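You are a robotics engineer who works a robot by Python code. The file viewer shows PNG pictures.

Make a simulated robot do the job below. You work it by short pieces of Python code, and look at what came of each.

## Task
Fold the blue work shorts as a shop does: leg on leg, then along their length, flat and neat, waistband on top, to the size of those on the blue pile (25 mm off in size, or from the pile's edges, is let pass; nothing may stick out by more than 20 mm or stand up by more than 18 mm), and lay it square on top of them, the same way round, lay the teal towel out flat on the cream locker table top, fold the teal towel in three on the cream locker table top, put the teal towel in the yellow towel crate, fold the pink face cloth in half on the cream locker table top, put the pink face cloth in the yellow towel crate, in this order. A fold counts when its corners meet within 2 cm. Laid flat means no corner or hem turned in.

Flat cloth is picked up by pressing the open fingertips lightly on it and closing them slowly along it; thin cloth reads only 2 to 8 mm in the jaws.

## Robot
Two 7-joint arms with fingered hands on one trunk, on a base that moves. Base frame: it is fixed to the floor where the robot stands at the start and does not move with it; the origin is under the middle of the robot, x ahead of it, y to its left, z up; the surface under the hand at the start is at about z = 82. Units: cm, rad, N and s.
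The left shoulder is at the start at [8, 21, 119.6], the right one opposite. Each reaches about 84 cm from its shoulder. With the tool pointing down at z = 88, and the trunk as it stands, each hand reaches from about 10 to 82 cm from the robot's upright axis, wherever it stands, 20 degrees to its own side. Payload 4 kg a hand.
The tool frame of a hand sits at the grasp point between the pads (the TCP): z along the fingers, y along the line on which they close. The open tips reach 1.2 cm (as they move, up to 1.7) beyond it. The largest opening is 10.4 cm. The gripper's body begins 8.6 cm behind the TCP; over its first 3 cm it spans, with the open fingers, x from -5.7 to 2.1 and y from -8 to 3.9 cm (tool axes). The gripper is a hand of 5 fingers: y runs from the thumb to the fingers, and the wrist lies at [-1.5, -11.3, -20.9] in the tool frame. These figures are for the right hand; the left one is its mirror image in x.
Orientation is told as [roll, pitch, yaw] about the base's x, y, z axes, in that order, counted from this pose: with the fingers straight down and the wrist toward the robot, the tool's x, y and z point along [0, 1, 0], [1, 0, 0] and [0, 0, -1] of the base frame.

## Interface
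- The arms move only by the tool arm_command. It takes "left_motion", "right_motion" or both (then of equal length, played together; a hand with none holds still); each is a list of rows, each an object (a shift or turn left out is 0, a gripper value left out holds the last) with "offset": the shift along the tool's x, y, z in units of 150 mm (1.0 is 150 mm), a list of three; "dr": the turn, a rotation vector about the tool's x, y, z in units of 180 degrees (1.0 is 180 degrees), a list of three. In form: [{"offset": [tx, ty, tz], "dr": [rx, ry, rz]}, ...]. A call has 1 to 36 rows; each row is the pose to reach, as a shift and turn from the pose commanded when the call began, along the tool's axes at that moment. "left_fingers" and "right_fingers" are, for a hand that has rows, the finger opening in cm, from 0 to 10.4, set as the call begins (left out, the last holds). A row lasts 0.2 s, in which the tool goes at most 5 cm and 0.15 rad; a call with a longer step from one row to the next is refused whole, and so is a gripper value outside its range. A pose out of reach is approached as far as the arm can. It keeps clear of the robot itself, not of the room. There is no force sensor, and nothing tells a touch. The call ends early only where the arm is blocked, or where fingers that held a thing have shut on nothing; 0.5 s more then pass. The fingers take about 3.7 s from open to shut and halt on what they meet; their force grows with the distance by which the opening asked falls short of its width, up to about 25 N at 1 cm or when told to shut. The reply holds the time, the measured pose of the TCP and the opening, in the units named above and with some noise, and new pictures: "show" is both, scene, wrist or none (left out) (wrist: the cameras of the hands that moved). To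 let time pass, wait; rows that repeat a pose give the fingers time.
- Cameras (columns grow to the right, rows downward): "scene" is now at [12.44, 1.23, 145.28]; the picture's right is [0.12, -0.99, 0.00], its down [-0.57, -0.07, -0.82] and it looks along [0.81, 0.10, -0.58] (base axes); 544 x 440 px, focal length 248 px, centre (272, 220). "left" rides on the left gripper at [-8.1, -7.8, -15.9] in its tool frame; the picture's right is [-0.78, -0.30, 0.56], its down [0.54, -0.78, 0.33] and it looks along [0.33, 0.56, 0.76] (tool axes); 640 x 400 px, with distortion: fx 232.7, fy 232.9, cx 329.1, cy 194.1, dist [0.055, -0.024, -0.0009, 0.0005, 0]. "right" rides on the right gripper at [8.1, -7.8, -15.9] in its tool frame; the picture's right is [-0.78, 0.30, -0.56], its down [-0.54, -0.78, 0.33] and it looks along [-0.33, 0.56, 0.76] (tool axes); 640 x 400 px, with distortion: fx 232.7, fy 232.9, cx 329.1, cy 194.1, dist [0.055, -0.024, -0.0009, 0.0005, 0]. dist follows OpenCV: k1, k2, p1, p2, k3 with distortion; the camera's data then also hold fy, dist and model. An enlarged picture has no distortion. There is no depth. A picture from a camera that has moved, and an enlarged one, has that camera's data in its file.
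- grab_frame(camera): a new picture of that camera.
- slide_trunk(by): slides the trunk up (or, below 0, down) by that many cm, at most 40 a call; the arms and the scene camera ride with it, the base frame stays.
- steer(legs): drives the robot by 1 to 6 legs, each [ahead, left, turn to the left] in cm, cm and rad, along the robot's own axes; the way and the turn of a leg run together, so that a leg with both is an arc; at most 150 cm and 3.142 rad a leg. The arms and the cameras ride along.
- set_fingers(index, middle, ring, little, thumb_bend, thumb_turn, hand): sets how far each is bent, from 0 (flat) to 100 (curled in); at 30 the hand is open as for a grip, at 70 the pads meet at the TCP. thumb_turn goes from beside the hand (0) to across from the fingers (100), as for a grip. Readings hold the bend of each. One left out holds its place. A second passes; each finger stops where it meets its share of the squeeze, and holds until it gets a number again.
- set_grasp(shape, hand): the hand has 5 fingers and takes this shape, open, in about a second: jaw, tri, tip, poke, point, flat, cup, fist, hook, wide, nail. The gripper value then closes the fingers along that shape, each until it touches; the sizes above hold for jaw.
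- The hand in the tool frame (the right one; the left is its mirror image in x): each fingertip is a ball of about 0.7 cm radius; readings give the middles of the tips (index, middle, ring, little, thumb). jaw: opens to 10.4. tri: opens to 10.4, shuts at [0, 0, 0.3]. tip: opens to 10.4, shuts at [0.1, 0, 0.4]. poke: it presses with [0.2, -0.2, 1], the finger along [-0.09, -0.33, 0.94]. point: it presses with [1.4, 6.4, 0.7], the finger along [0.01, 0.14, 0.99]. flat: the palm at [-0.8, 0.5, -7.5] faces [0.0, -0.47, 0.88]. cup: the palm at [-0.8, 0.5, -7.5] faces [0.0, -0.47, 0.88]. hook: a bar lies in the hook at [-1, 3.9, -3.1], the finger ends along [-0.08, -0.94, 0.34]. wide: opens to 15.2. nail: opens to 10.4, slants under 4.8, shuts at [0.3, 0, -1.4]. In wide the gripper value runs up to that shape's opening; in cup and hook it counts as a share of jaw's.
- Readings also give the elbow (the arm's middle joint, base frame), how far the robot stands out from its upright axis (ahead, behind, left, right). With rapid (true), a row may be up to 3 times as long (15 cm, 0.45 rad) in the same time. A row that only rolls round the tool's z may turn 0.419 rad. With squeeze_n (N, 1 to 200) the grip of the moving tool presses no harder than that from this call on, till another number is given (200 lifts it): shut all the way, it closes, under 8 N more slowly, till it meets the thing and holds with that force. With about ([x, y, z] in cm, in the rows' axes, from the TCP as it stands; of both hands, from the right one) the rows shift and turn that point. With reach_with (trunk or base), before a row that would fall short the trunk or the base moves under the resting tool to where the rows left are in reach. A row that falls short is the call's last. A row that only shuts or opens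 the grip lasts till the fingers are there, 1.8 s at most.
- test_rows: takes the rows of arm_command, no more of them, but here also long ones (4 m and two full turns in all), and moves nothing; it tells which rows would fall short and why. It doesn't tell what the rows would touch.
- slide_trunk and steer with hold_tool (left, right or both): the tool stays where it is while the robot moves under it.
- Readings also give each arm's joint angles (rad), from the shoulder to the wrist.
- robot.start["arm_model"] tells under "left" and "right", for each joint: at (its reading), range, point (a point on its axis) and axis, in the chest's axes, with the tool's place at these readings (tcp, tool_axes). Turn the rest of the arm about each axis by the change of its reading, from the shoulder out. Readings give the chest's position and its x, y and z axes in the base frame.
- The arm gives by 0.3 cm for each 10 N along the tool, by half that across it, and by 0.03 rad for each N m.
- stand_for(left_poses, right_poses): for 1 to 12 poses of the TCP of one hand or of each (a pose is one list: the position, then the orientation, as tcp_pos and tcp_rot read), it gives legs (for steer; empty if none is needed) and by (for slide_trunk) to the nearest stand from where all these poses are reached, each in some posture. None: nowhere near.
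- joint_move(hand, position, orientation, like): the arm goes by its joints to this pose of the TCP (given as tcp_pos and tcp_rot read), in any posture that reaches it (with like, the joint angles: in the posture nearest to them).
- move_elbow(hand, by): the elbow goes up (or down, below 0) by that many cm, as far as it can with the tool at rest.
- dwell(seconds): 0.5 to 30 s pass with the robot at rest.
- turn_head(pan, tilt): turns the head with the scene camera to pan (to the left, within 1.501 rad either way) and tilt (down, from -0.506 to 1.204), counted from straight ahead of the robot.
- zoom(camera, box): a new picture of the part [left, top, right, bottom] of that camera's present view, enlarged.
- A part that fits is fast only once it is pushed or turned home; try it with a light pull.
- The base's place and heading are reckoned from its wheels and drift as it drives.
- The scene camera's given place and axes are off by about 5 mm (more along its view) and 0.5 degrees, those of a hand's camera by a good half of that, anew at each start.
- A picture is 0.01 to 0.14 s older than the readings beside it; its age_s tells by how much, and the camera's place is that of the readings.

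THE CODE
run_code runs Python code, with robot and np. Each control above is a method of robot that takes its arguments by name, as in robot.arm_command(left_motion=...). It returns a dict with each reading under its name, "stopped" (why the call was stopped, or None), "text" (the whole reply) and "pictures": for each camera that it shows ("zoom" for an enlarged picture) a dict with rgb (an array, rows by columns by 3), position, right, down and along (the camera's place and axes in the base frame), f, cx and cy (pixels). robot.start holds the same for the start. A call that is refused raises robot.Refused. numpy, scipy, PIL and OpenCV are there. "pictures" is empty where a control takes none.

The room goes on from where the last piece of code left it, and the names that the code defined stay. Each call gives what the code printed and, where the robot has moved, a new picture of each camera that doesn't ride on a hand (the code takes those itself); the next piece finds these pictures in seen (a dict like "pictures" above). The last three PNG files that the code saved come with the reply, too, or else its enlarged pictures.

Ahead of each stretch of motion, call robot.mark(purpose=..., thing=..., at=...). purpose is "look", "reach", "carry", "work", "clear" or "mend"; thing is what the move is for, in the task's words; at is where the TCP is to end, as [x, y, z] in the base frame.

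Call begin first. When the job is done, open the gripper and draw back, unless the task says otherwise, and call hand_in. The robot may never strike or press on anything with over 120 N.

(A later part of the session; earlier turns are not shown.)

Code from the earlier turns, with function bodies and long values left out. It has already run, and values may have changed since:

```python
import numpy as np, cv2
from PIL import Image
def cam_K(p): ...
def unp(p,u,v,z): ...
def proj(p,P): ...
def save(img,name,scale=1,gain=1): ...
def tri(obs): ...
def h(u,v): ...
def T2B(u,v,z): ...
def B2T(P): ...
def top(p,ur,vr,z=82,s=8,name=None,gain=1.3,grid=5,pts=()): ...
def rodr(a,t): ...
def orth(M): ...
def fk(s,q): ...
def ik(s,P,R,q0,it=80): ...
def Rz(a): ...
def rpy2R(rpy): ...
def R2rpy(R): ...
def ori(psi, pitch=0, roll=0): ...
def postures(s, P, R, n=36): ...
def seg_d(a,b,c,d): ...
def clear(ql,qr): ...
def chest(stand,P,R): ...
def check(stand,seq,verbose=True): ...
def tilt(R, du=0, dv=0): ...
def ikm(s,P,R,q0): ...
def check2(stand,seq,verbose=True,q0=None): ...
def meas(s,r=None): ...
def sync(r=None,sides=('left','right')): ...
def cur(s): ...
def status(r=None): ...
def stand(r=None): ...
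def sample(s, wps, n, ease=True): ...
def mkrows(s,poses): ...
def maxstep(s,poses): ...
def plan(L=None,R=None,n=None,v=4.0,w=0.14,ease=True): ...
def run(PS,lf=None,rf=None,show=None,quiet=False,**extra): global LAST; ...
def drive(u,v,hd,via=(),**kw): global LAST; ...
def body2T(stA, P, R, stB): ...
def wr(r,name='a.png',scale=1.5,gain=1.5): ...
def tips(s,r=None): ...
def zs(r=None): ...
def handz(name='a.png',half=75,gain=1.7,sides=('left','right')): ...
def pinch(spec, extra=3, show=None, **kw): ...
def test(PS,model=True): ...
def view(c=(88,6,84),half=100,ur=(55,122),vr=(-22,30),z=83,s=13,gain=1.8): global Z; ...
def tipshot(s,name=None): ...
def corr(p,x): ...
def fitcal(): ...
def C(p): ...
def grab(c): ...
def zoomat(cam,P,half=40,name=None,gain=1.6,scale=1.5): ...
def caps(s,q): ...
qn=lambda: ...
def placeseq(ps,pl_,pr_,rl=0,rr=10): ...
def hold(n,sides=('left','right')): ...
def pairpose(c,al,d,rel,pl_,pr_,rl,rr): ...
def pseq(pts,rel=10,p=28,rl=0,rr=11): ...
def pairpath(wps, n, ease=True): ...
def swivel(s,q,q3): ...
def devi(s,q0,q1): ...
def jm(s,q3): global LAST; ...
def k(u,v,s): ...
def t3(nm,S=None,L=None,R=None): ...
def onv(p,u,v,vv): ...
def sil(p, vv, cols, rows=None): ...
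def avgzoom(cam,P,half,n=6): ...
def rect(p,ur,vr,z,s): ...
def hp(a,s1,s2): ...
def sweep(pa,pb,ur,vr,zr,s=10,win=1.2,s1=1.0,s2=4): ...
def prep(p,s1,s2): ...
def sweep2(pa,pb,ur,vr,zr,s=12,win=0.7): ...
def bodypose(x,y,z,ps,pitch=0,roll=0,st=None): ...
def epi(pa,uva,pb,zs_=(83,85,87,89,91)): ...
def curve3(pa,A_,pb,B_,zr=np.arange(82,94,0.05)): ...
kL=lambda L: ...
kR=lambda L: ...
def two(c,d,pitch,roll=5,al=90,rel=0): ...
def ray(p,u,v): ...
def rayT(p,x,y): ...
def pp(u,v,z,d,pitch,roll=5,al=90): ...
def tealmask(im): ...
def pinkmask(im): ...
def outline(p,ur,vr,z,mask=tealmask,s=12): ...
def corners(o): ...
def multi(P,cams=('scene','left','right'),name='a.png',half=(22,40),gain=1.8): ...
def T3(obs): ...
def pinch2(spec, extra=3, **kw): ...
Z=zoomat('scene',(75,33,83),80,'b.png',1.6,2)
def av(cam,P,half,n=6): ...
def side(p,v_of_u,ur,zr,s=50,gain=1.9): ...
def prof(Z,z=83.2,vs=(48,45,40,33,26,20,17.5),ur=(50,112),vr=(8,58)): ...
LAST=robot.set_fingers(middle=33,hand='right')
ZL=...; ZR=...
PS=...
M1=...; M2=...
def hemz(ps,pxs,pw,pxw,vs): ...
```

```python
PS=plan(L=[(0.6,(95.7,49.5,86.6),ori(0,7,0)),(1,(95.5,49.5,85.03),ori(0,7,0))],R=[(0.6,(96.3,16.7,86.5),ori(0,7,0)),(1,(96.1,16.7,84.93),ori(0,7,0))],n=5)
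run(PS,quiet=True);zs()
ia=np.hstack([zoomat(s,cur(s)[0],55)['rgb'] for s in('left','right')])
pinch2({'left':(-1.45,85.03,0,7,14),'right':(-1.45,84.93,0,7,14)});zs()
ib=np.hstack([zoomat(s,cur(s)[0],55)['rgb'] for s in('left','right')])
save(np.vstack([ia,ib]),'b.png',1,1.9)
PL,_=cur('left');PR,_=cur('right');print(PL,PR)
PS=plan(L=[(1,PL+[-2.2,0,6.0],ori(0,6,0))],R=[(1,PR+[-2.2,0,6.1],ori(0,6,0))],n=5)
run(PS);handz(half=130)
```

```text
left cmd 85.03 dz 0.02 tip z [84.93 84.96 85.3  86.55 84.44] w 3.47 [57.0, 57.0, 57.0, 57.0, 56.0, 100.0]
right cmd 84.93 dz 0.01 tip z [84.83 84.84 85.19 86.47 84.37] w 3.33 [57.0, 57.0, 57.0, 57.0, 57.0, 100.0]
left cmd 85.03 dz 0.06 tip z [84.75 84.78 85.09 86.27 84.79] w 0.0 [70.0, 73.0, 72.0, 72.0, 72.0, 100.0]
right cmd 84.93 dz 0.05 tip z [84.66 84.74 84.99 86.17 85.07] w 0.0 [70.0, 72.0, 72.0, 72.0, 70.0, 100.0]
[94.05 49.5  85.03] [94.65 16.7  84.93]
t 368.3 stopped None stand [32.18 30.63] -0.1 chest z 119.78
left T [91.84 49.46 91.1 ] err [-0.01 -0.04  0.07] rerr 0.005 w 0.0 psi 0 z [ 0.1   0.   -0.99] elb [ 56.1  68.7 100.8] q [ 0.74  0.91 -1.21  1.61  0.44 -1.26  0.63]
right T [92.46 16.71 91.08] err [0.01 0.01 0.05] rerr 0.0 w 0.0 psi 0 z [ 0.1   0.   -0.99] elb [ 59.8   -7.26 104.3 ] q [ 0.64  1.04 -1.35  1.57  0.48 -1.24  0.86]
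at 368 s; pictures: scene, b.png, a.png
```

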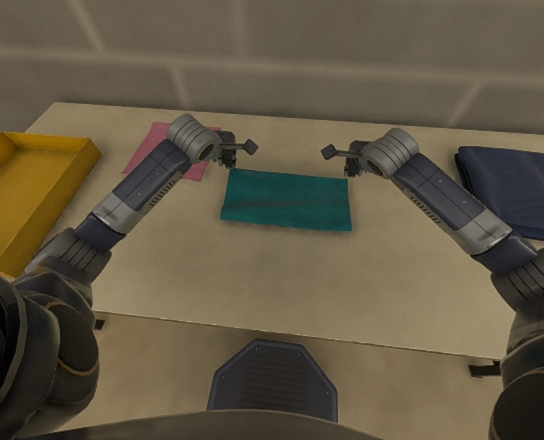

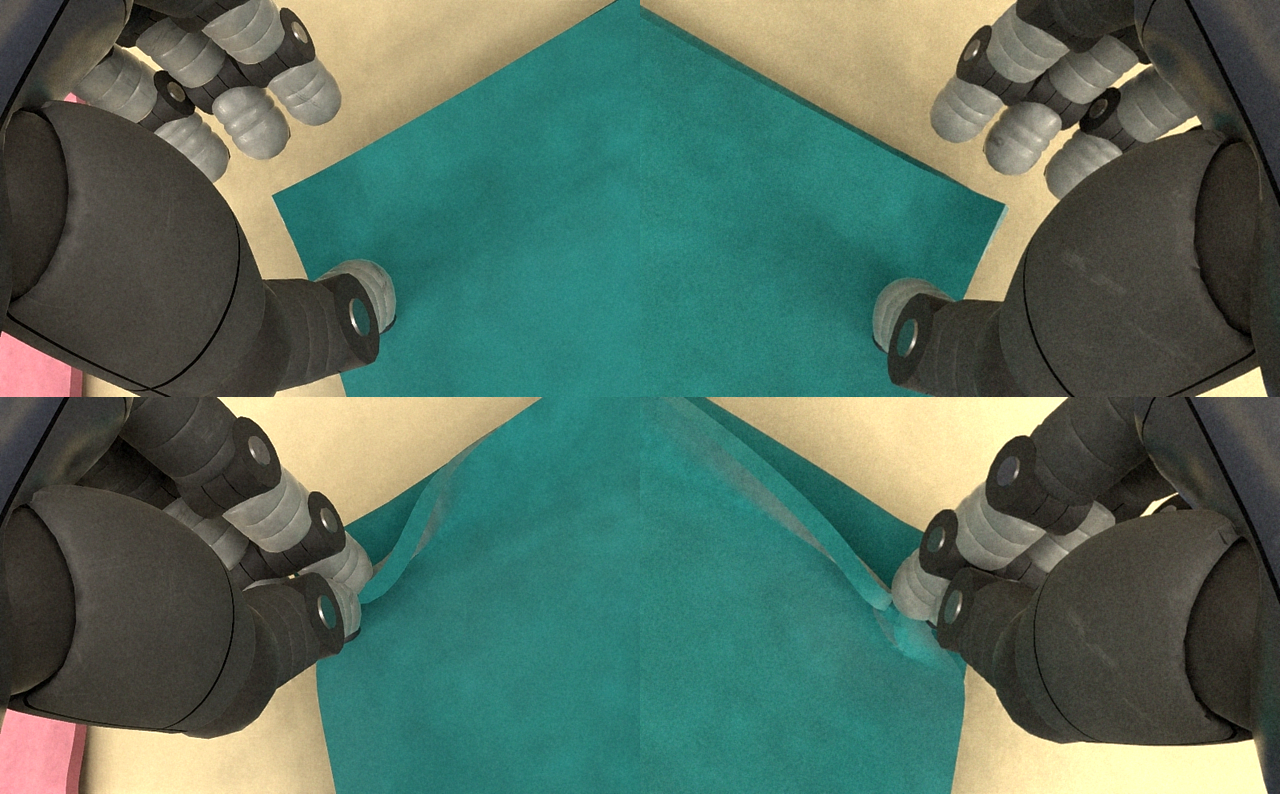

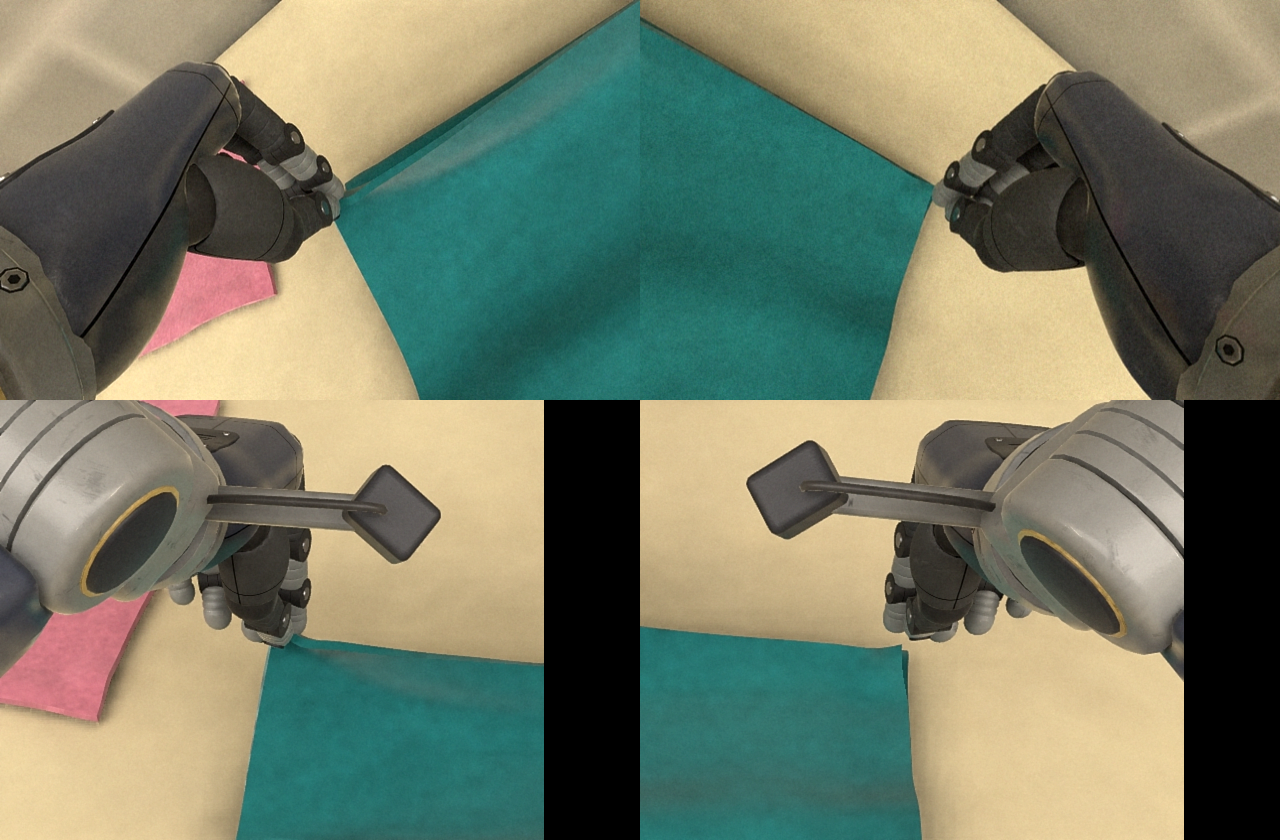

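```python
M2,i2=multi((97,17.5,84.5),('scene','right'),half=(20,45))
M1,i1=multi((93,46,89),('scene','left'),half=(25,70))
save(np.vstack([i1,i2]),'a.png',1,2.0)
Image.fromarray(np.hstack([top(M2[c],(91,101),(11,25),z=84.8,s=45,name='x.png',grid=1,gain=1.9) for c in('scene','right')])).save('b.png')
```

```text
at 368 s; pictures: a.png, x.png, b.png
```

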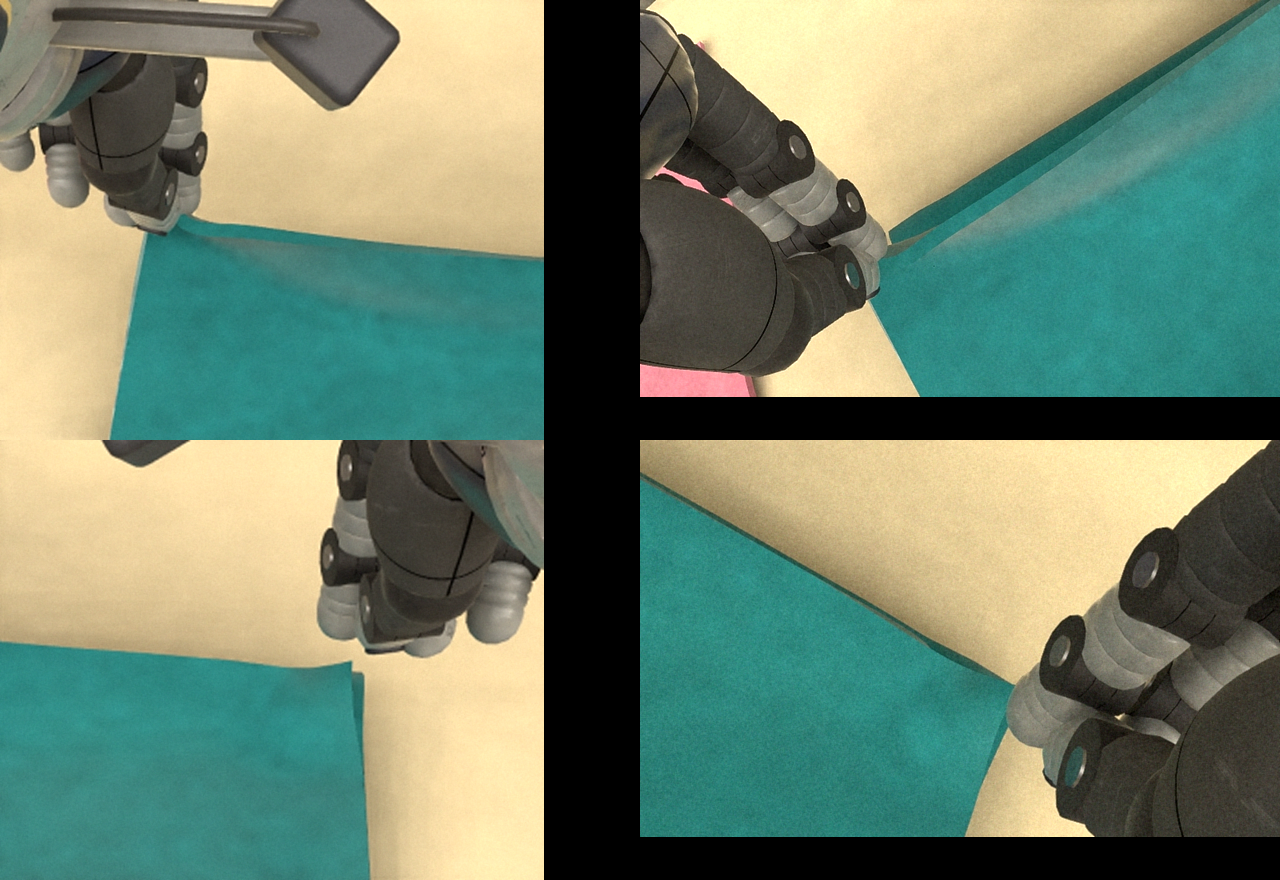

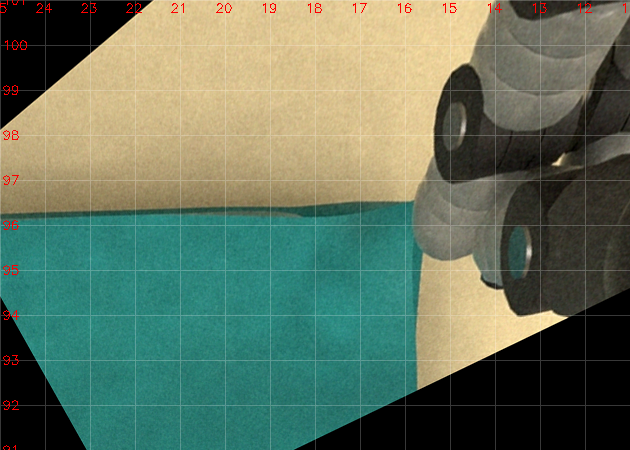

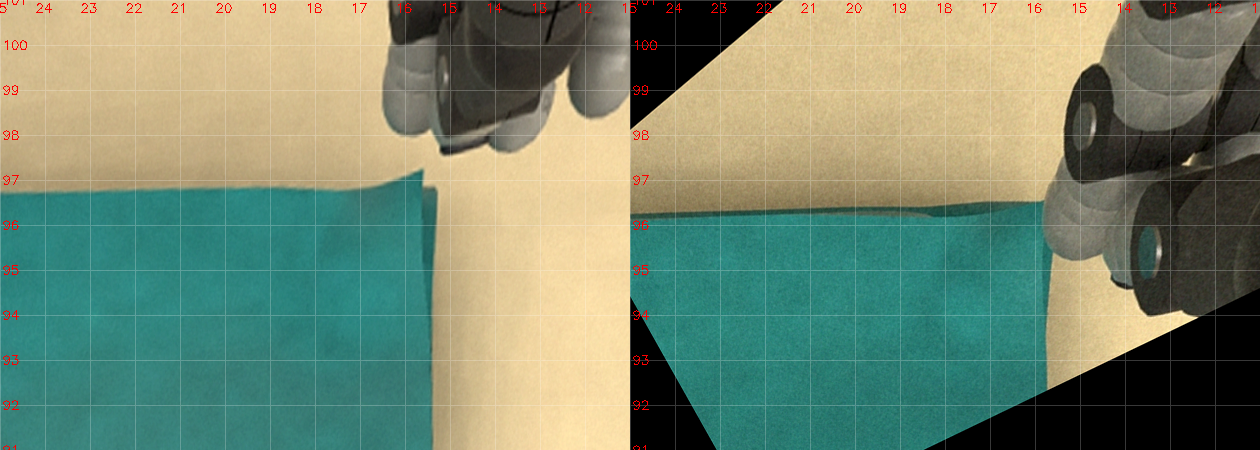

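```python
PS=plan(R=[(0.55,(95.3,17.7,88.0),ori(0,11.5,0)),(0.8,(95.5,17.7,85.9),ori(0,11.5,0)),(1,(95.5,17.7,84.62),ori(0,11.5,0))],n=8,ease=False)
run(PS,rf=3.4,quiet=True);zs()
ia=zoomat('right',cur('right')[0],55)['rgb']
P0=cur('right')[0];ns=LAST['right_grip_width']/2.8/0.2
seq=[]
for i in range(int(np.ceil(ns))+3):
    a=min(1,(i+1)/ns);seq.append((P0+np.array([-1.55*a,0,-0.22*a]),ori(0,11.5+3.5*a*a,0)))
run({'right':seq},rf=0,quiet=True);zs()
ib=zoomat('right',cur('right')[0],55)['rgb']
save(np.hstack([ia,ib]),'b.png',1,1.9)
PS=plan(R=[(1,(91.7,17.7,91.0),ori(0,6,0))],n=5)
run(PS);handz(half=130)
```

```text
left cmd 91.03 dz 0.08 tip z [90.67 90.88 91.13 92.31 90.9 ] w 0.0 [70.0, 73.0, 72.0, 72.0, 72.0, 100.0]
right cmd 84.62 dz 0.09 tip z [84.8  84.87 85.05 86.47 83.92] w 3.36 [57.0, 57.0, 57.0, 57.0, 57.0, 100.0]
left cmd 91.03 dz 0.08 tip z [90.67 90.88 91.13 92.31 90.9 ] w 0.0 [70.0, 73.0, 72.0, 72.0, 72.0, 100.0]
right cmd 84.4 dz 0.17 tip z [84.31 84.09 84.6  85.83 83.99] w 0.0 [68.0, 70.0, 72.0, 72.0, 70.0, 100.0]
t 375.2 stopped None stand [32.18 30.63] -0.1 chest z 119.85
left T [91.84 49.49 91.09] err [-0.01 -0.01  0.06] rerr 0.005 w 0.0 psi 0 z [ 0.1   0.   -0.99] elb [ 56.1  68.7 100.8] q [ 0.75  0.91 -1.22  1.61  0.44 -1.25  0.63]
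right T [91.71 17.75 91.03] err [0.01 0.05 0.03] rerr 0.003 w 0.0 psi 0 z [ 0.1  -0.   -0.99] elb [ 59.92  -6.69 103.89] q [ 0.62  1.02 -1.35  1.59  0.45 -1.27  0.88]
at 377 s; pictures: scene, b.png, a.png
```

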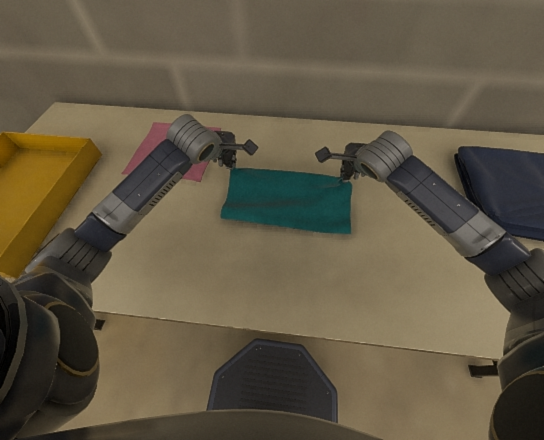

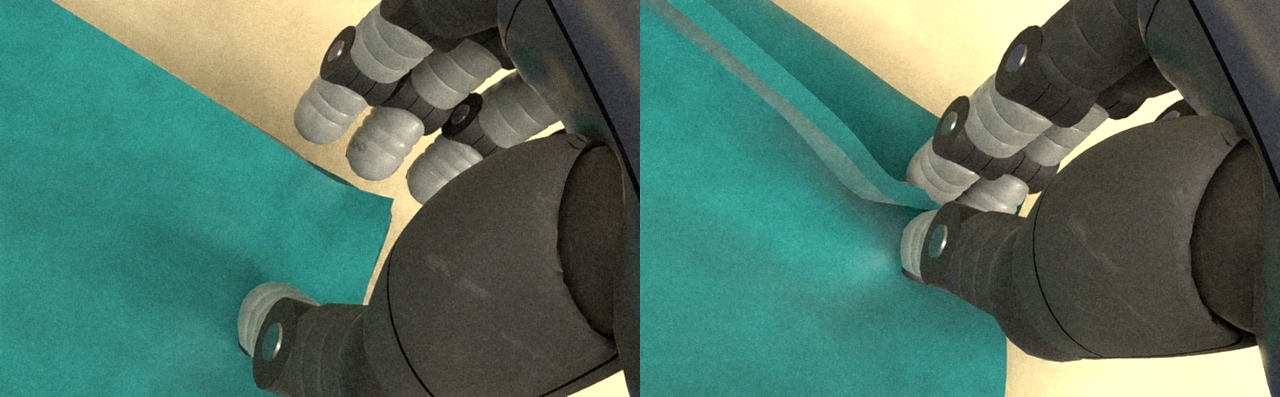

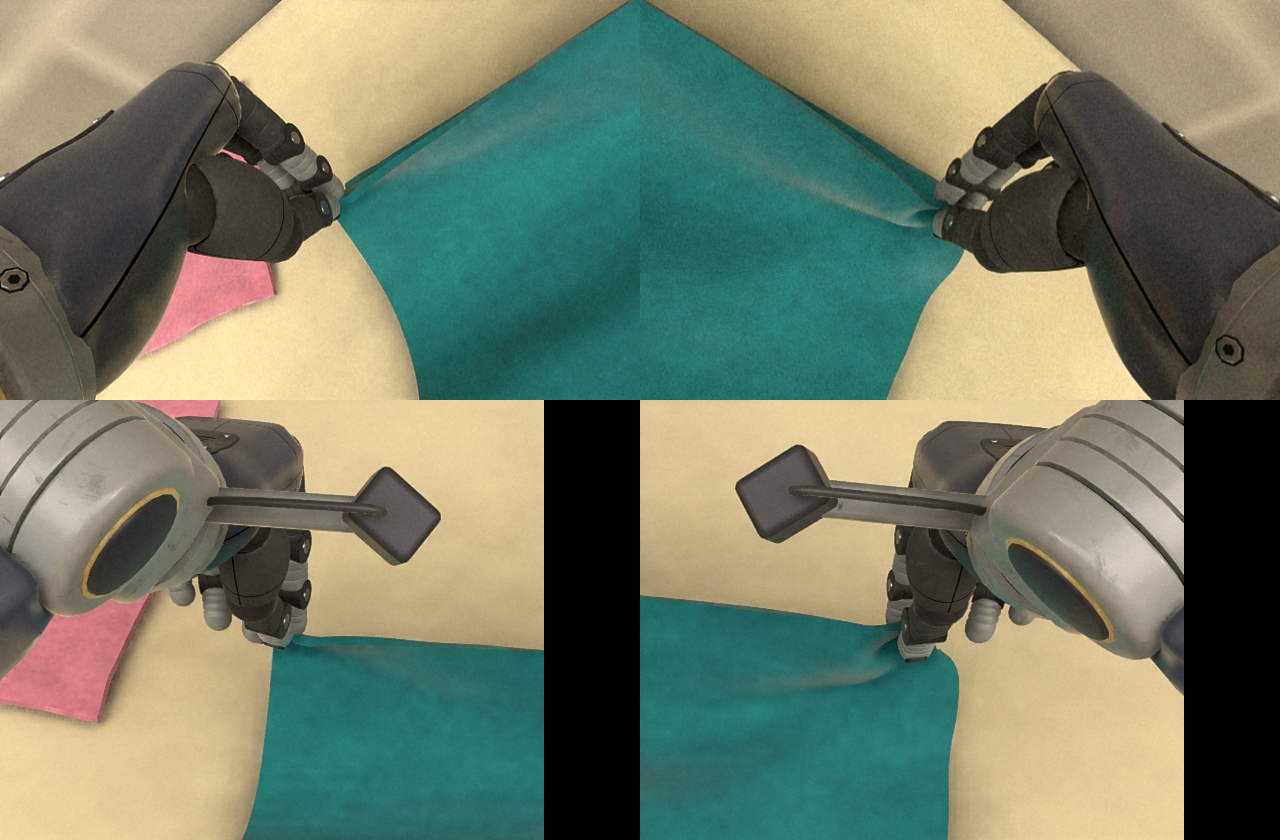

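```python
robot.mark(purpose='mend',thing='teal towel',at=T2B(70.5,49.5,92.8).tolist())
PS=plan(L=[(1,(85.0,49.5,94.5),ori(0,0,0))],R=[(1,(85.0,17.6,94.3),ori(0,0,0))],n=5)
run(PS)
view(c=(87,33,85),half=80,ur=(67,104),vr=(9,57),z=84,s=18,gain=1.7)
handz(half=130)
```

```text
t 378.5 stopped None stand [32.18 30.63] -0.1 chest z 119.71
left T [85.02 49.53 94.55] err [0.02 0.03 0.05] rerr 0.004 w 0.0 psi 0 z [ 0. -0. -1.] elb [ 55.    70.01 101.  ] q [ 0.82  0.93 -1.18  1.83  0.56 -1.53  0.65]
right T [84.94 17.58 94.35] err [-0.06 -0.02  0.05] rerr 0.004 w 0.0 psi 0 z [ 0.  0. -1.] elb [ 59.19  -8.22 104.5 ] q [ 0.68  1.06 -1.32  1.81  0.57 -1.52  0.91]
at 381 s; pictures: scene, b.png, c.png, a.png
```

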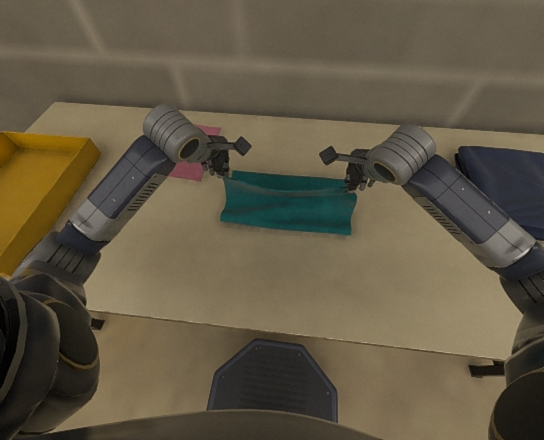

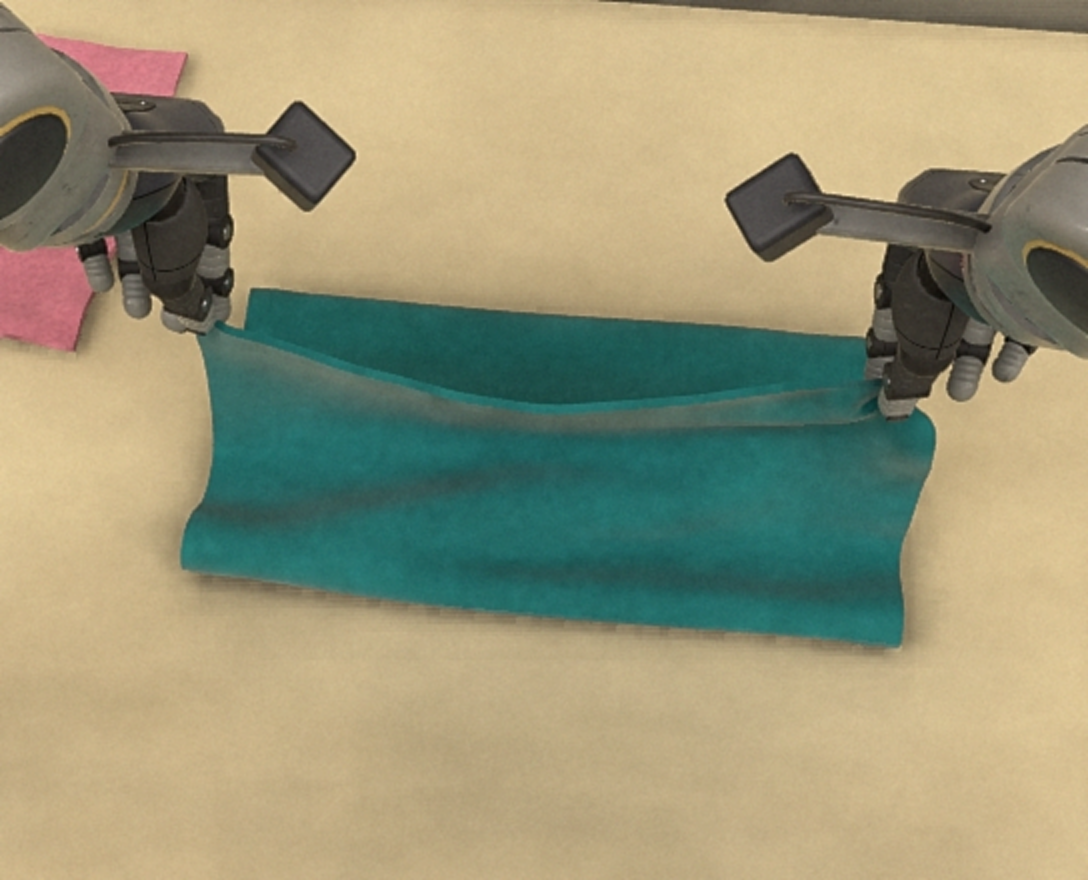

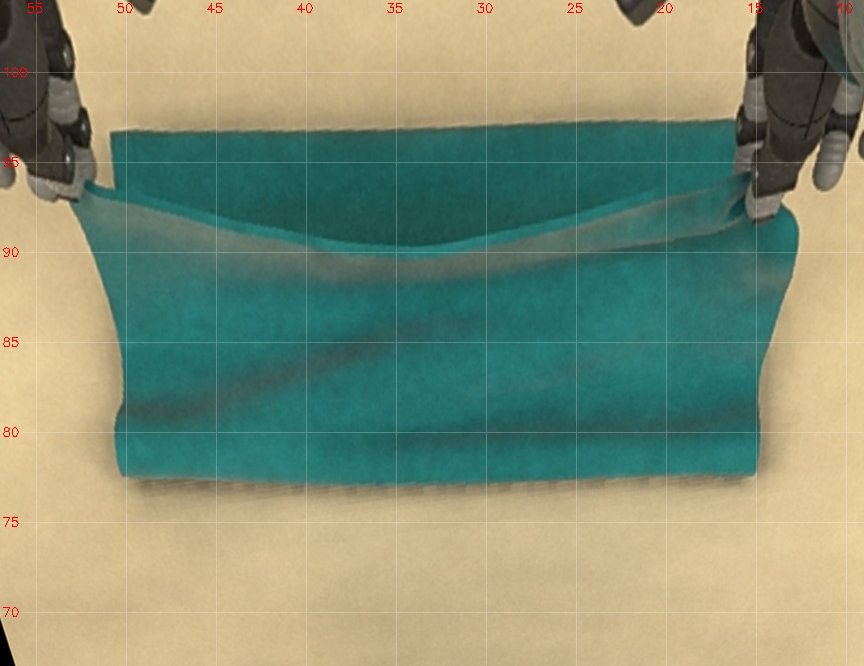

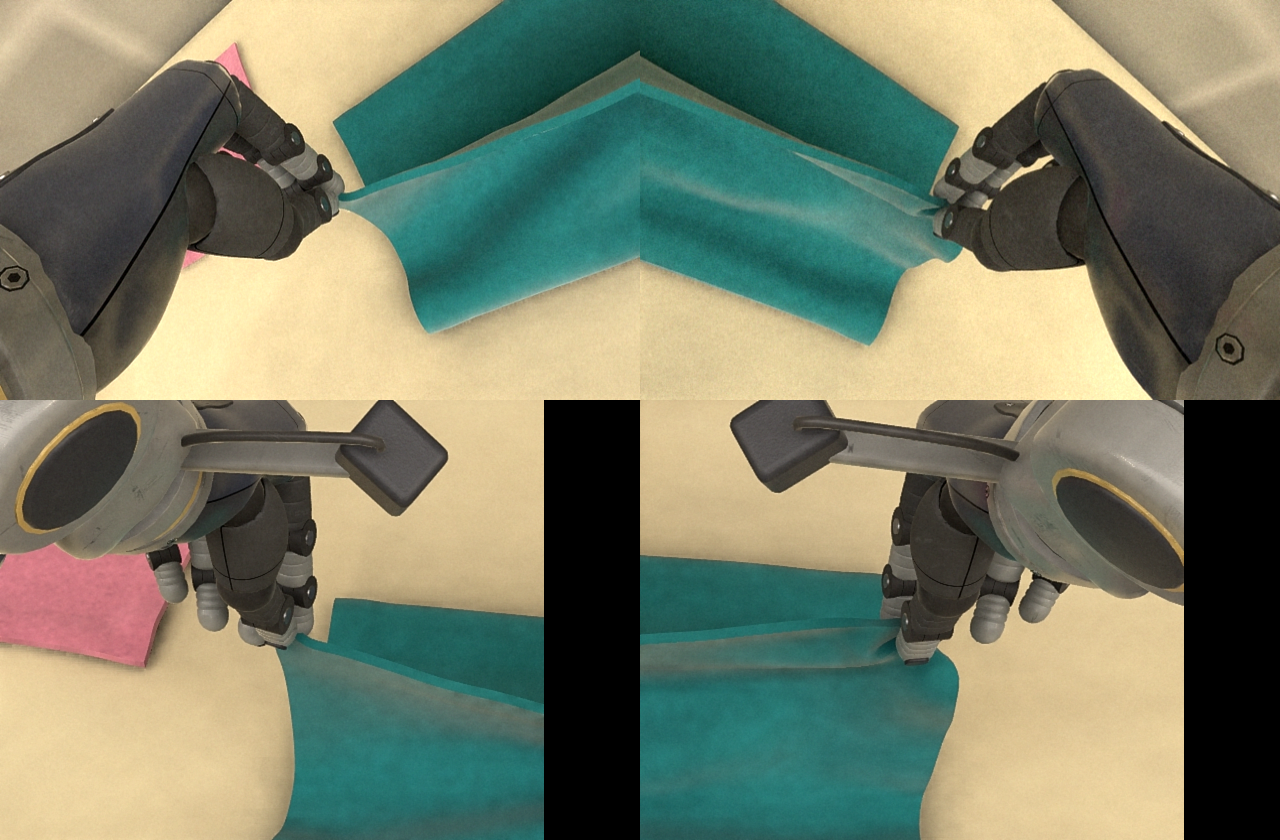

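```python
PS=plan(L=[(0.4,(77.5,50.1,98.0),ori(0,0,0)),(0.75,(71.5,50.2,95.5),ori(0,2,0)),(1,(68.8,50.2,92.3),ori(0,3,0))],
        R=[(0.4,(77.5,17.6,97.3),ori(0,0,0)),(0.75,(71.8,17.6,94.8),ori(0,2,0)),(1,(69.2,17.6,91.6),ori(0,3,0))],n=11)
if test(PS):
    run(PS)
    view(c=(82,33,83),half=90,ur=(60,104),vr=(9,57),z=83.2,s=18,gain=1.7)
    ims=[zoomat('left',(81,45,83.5),80)['rgb'],zoomat('right',(82,21,83.5),80)['rgb']];save(np.vstack(ims),'a.png',1.5,2.0)
```

```text
n [11, 11] [array([2.39, 0.01]), array([2.29, 0.01])] every row is in reach
model err 0.0 0.0 min clr 10.0 at 0
t 383.9 stopped None stand [32.18 30.63] -0.1 chest z 119.77
left T [68.82 50.22 92.38] err [0.02 0.02 0.08] rerr 0.006 w 0.0 psi 0 z [ 0.05 -0.   -1.  ] elb [39.34 70.16 96.1 ] q [ 1.52  0.65 -1.78  2.42  0.3  -1.57  0.64]
right T [69.24 17.64 91.56] err [ 0.04  0.04 -0.04] rerr 0.002 w 0.0 psi 0 z [ 0.05 -0.   -1.  ] elb [ 50.9  -11.17 100.7 ] q [ 1.02  0.87 -1.8   2.36  0.23 -1.67  1.16]
at 386 s; pictures: scene, b.png, c.png, a.png
```

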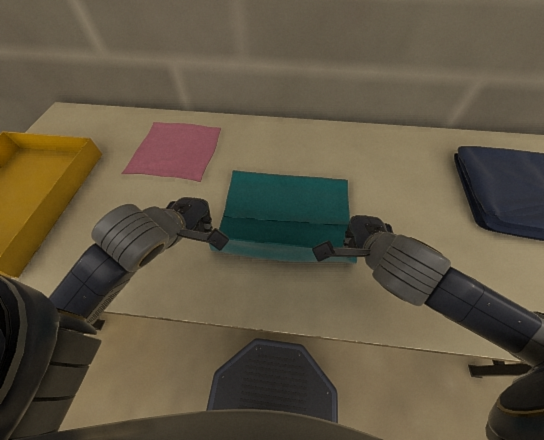

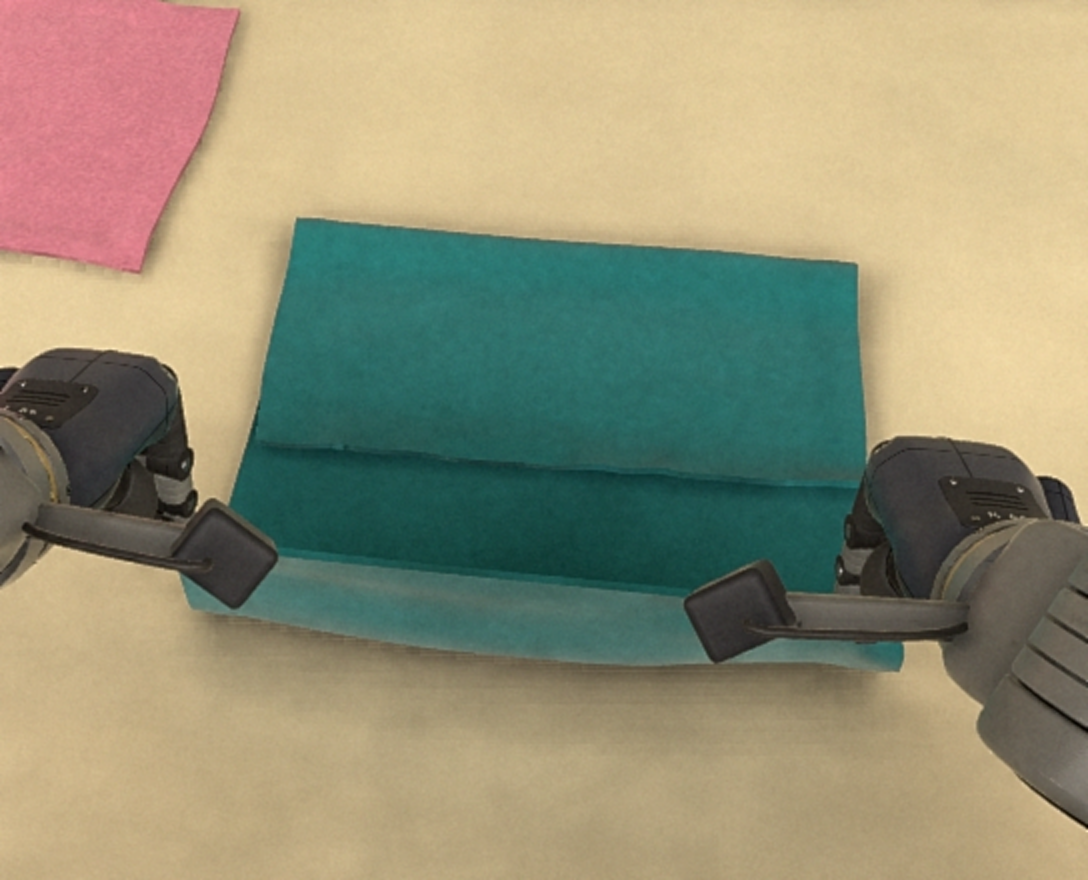

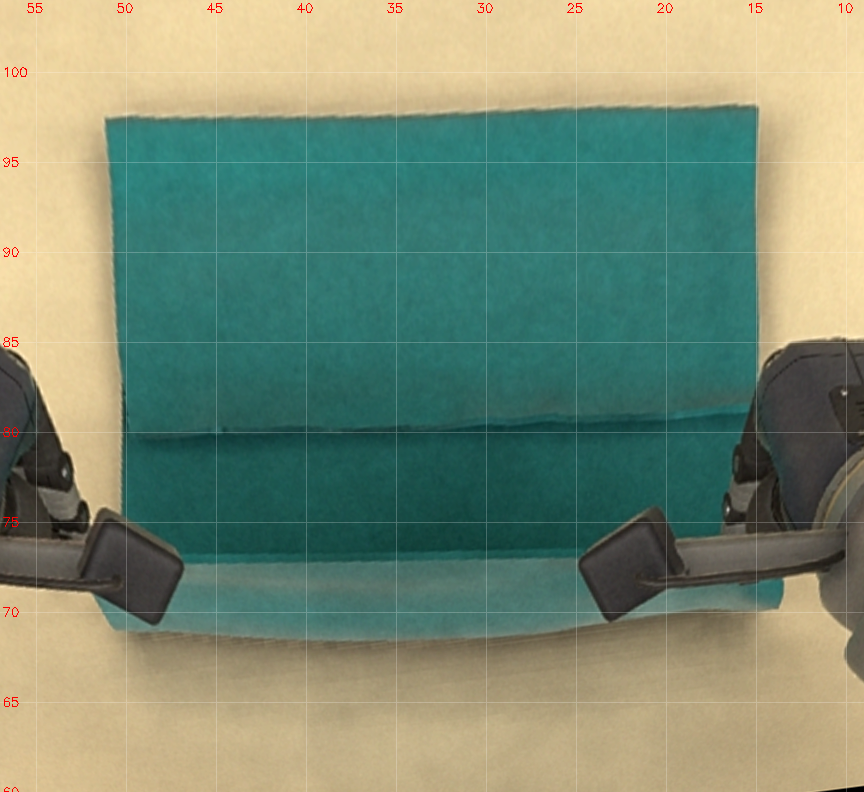

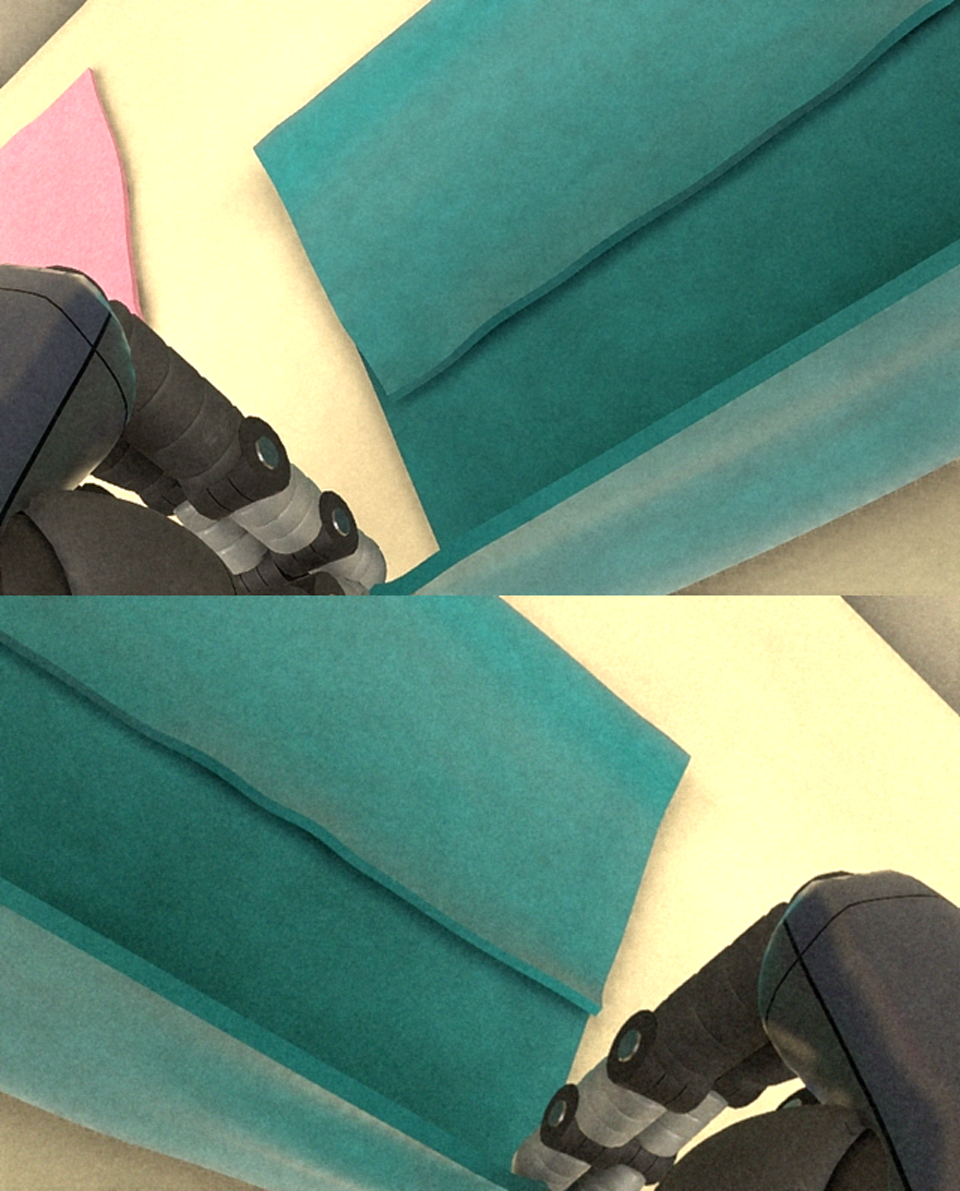

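```python
robot.mark(purpose='work',thing='teal towel',at=T2B(95,50.2,86).tolist())
PS=plan(L=[(0.25,(72.5,50.2,96.8),ori(0,0,0)),(0.52,(79,50.2,99.8),ori(0,-5,0)),(0.77,(85.3,50.2,98.2),ori(0,-11,0)),(1,(89.8,50.2,94.5),ori(0,-16,0))],
        R=[(0.25,(73,17.6,96.3),ori(0,0,0)),(0.52,(79.4,17.6,99.4),ori(0,-5,0)),(0.77,(85.7,17.6,98.0),ori(0,-11,0)),(1,(90.0,17.6,94.3),ori(0,-16,0))],n=13)
if test(PS):
    run(PS)
    view(c=(87,33,85),half=85,ur=(67,104),vr=(9,57),z=84,s=18,gain=1.7);prof(Z,z=84)
    handz(half=130)
```

```text
n [13, 13] [array([2.91, 0.04]), array([2.88, 0.04])] every row is in reach
model err 0.0 0.0 min clr 10.6 at 11
t 389.8 stopped None stand [32.18 30.63] -0.1 chest z 119.76
left T [89.81 50.21 94.6 ] err [0.01 0.01 0.1 ] rerr 0.005 w 0.0 psi 0 z [-0.27  0.   -0.96] elb [ 61.76  67.42 105.8 ] q [ 0.57  1.12 -1.02  1.37  0.79 -1.63  0.5 ]
right T [89.96 17.61 94.34] err [-0.04  0.01  0.04] rerr 0.007 w 0.0 psi 0 z [-0.27 -0.01 -0.96] elb [ 64.38  -4.04 107.9 ] q [ 0.45  1.19 -1.14  1.34  0.83 -1.59  0.69]
48 78.71 99.71 21.0
45 78.79 99.79 21.0
40 78.71 99.79 21.08
33 78.71 99.96 21.25
26 78.96 100.21 21.25
20 79.04 100.54 21.5
17.5 79.04 100.54 21.5
at 393 s; pictures: scene, b.png, c.png, a.png
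```

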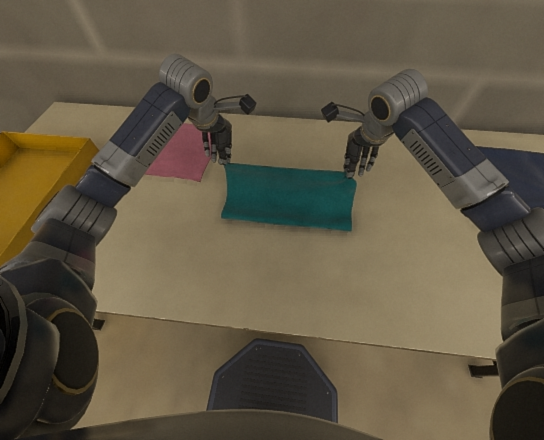

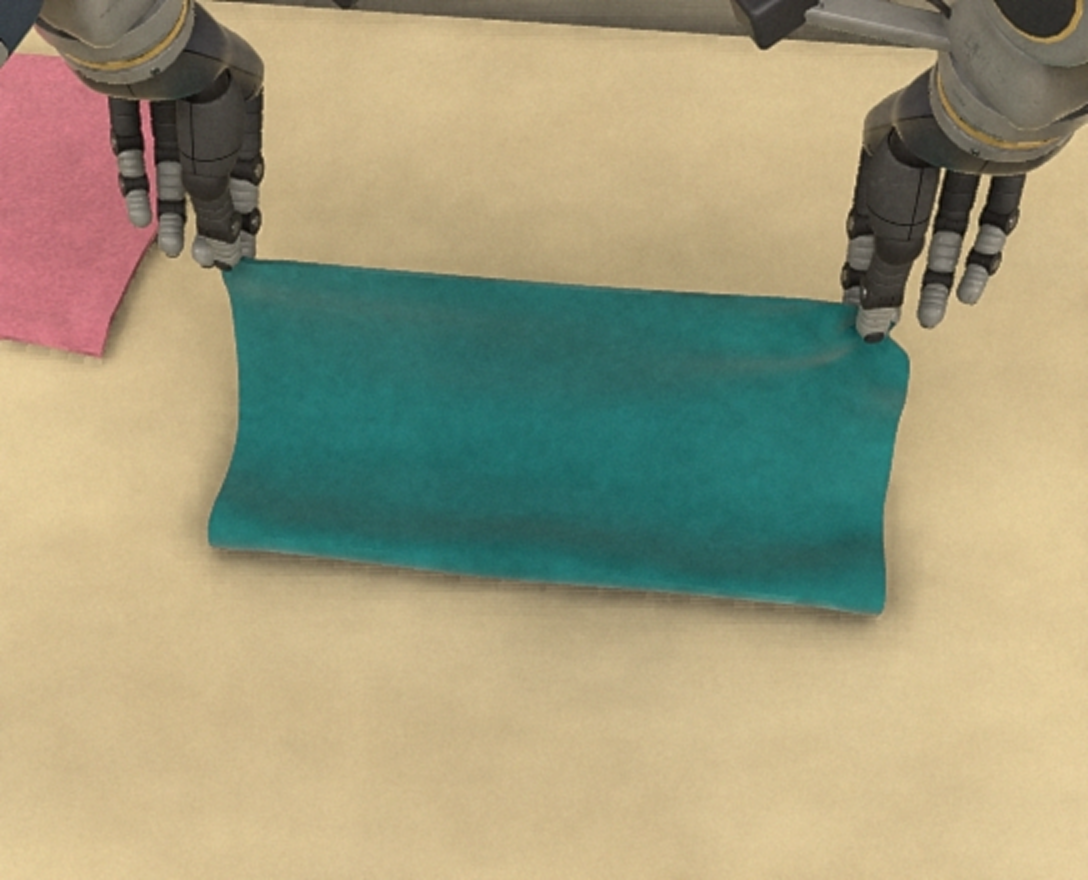

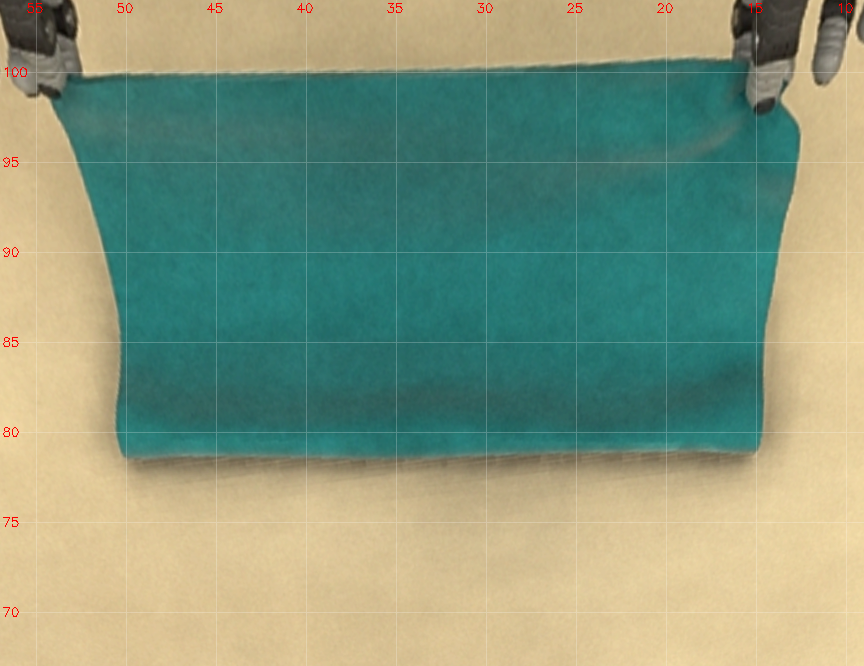

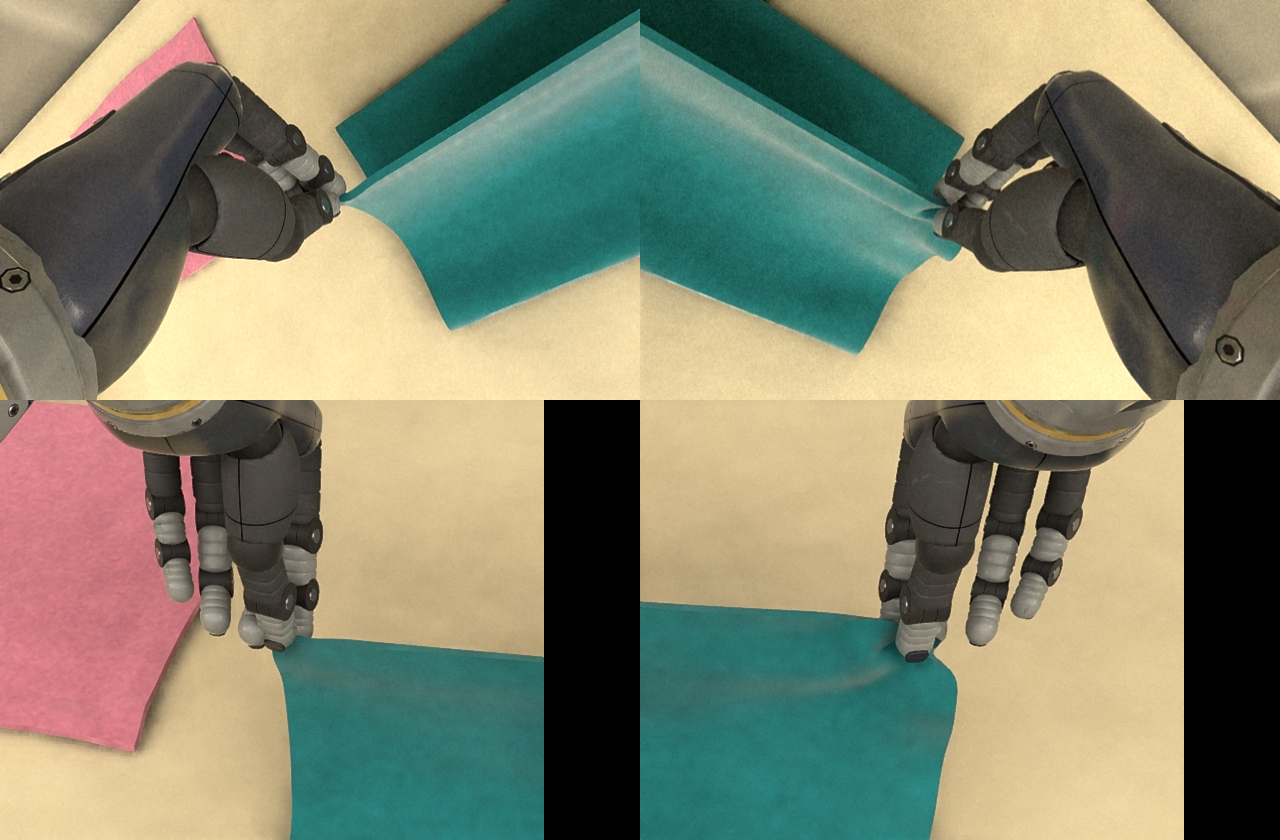

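```python
PS=plan(L=[(0.5,(92.5,50.3,90.0),ori(0,-22,0)),(1,(94.6,50.3,85.9),ori(0,-27,0))],R=[(0.5,(92.5,17.6,89.9),ori(0,-22,0)),(1,(94.4,17.6,85.8),ori(0,-27,0))],n=8)
if test(PS):
    run(PS)
    view(c=(87,33,83),half=72,ur=(67,104),vr=(9,57),z=84,s=18,gain=1.7);prof(Z,z=84)
    handz(half=70);print(tips('left'),tips('right'))
```

```text
n [8, 8] [array([1.69, 0.04]), array([1.64, 0.04])] every row is in reach
model err 0.0 0.0 min clr 10.6 at 0
t 397.9 stopped None stand [32.18 30.63] -0.1 chest z 119.77
left T [94.71 50.31 86.01] err [0.11 0.01 0.11] rerr 0.003 w 0.0 psi 0 z [-0.45 -0.   -0.89] elb [ 65.51  61.97 106.9 ] q [ 0.33  1.16 -1.    0.77  0.83 -1.46  0.3 ]
right T [94.43 17.67 85.78] err [ 0.03  0.07 -0.02] rerr 0.004 w 0.0 psi 0 z [-0.45 -0.   -0.89] elb [ 67.02   1.68 108.4 ] q [ 0.22  1.21 -1.14  0.75  0.93 -1.42  0.45]
48 78.71 96.38 17.67
45 78.71 96.46 17.75
40 78.71 96.54 17.83
33 78.71 96.62 17.92
26 78.96 97.04 18.08
20 79.12 97.04 17.92
17.5 79.12 94.54 15.42
[[94.92 49.55 85.3 ]
 [94.22 51.21 86.16]
 [94.69 52.97 86.05]
 [95.4  54.5  86.99]
 [94.48 50.12 85.9 ]] [[94.74 18.41 85.11]
 [94.53 16.87 85.05]
 [94.51 14.87 85.77]
 [95.1  13.37 86.9 ]
 [93.53 17.7  85.73]]
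at 398 s; pictures: scene, b.png, c.png, a.png
```

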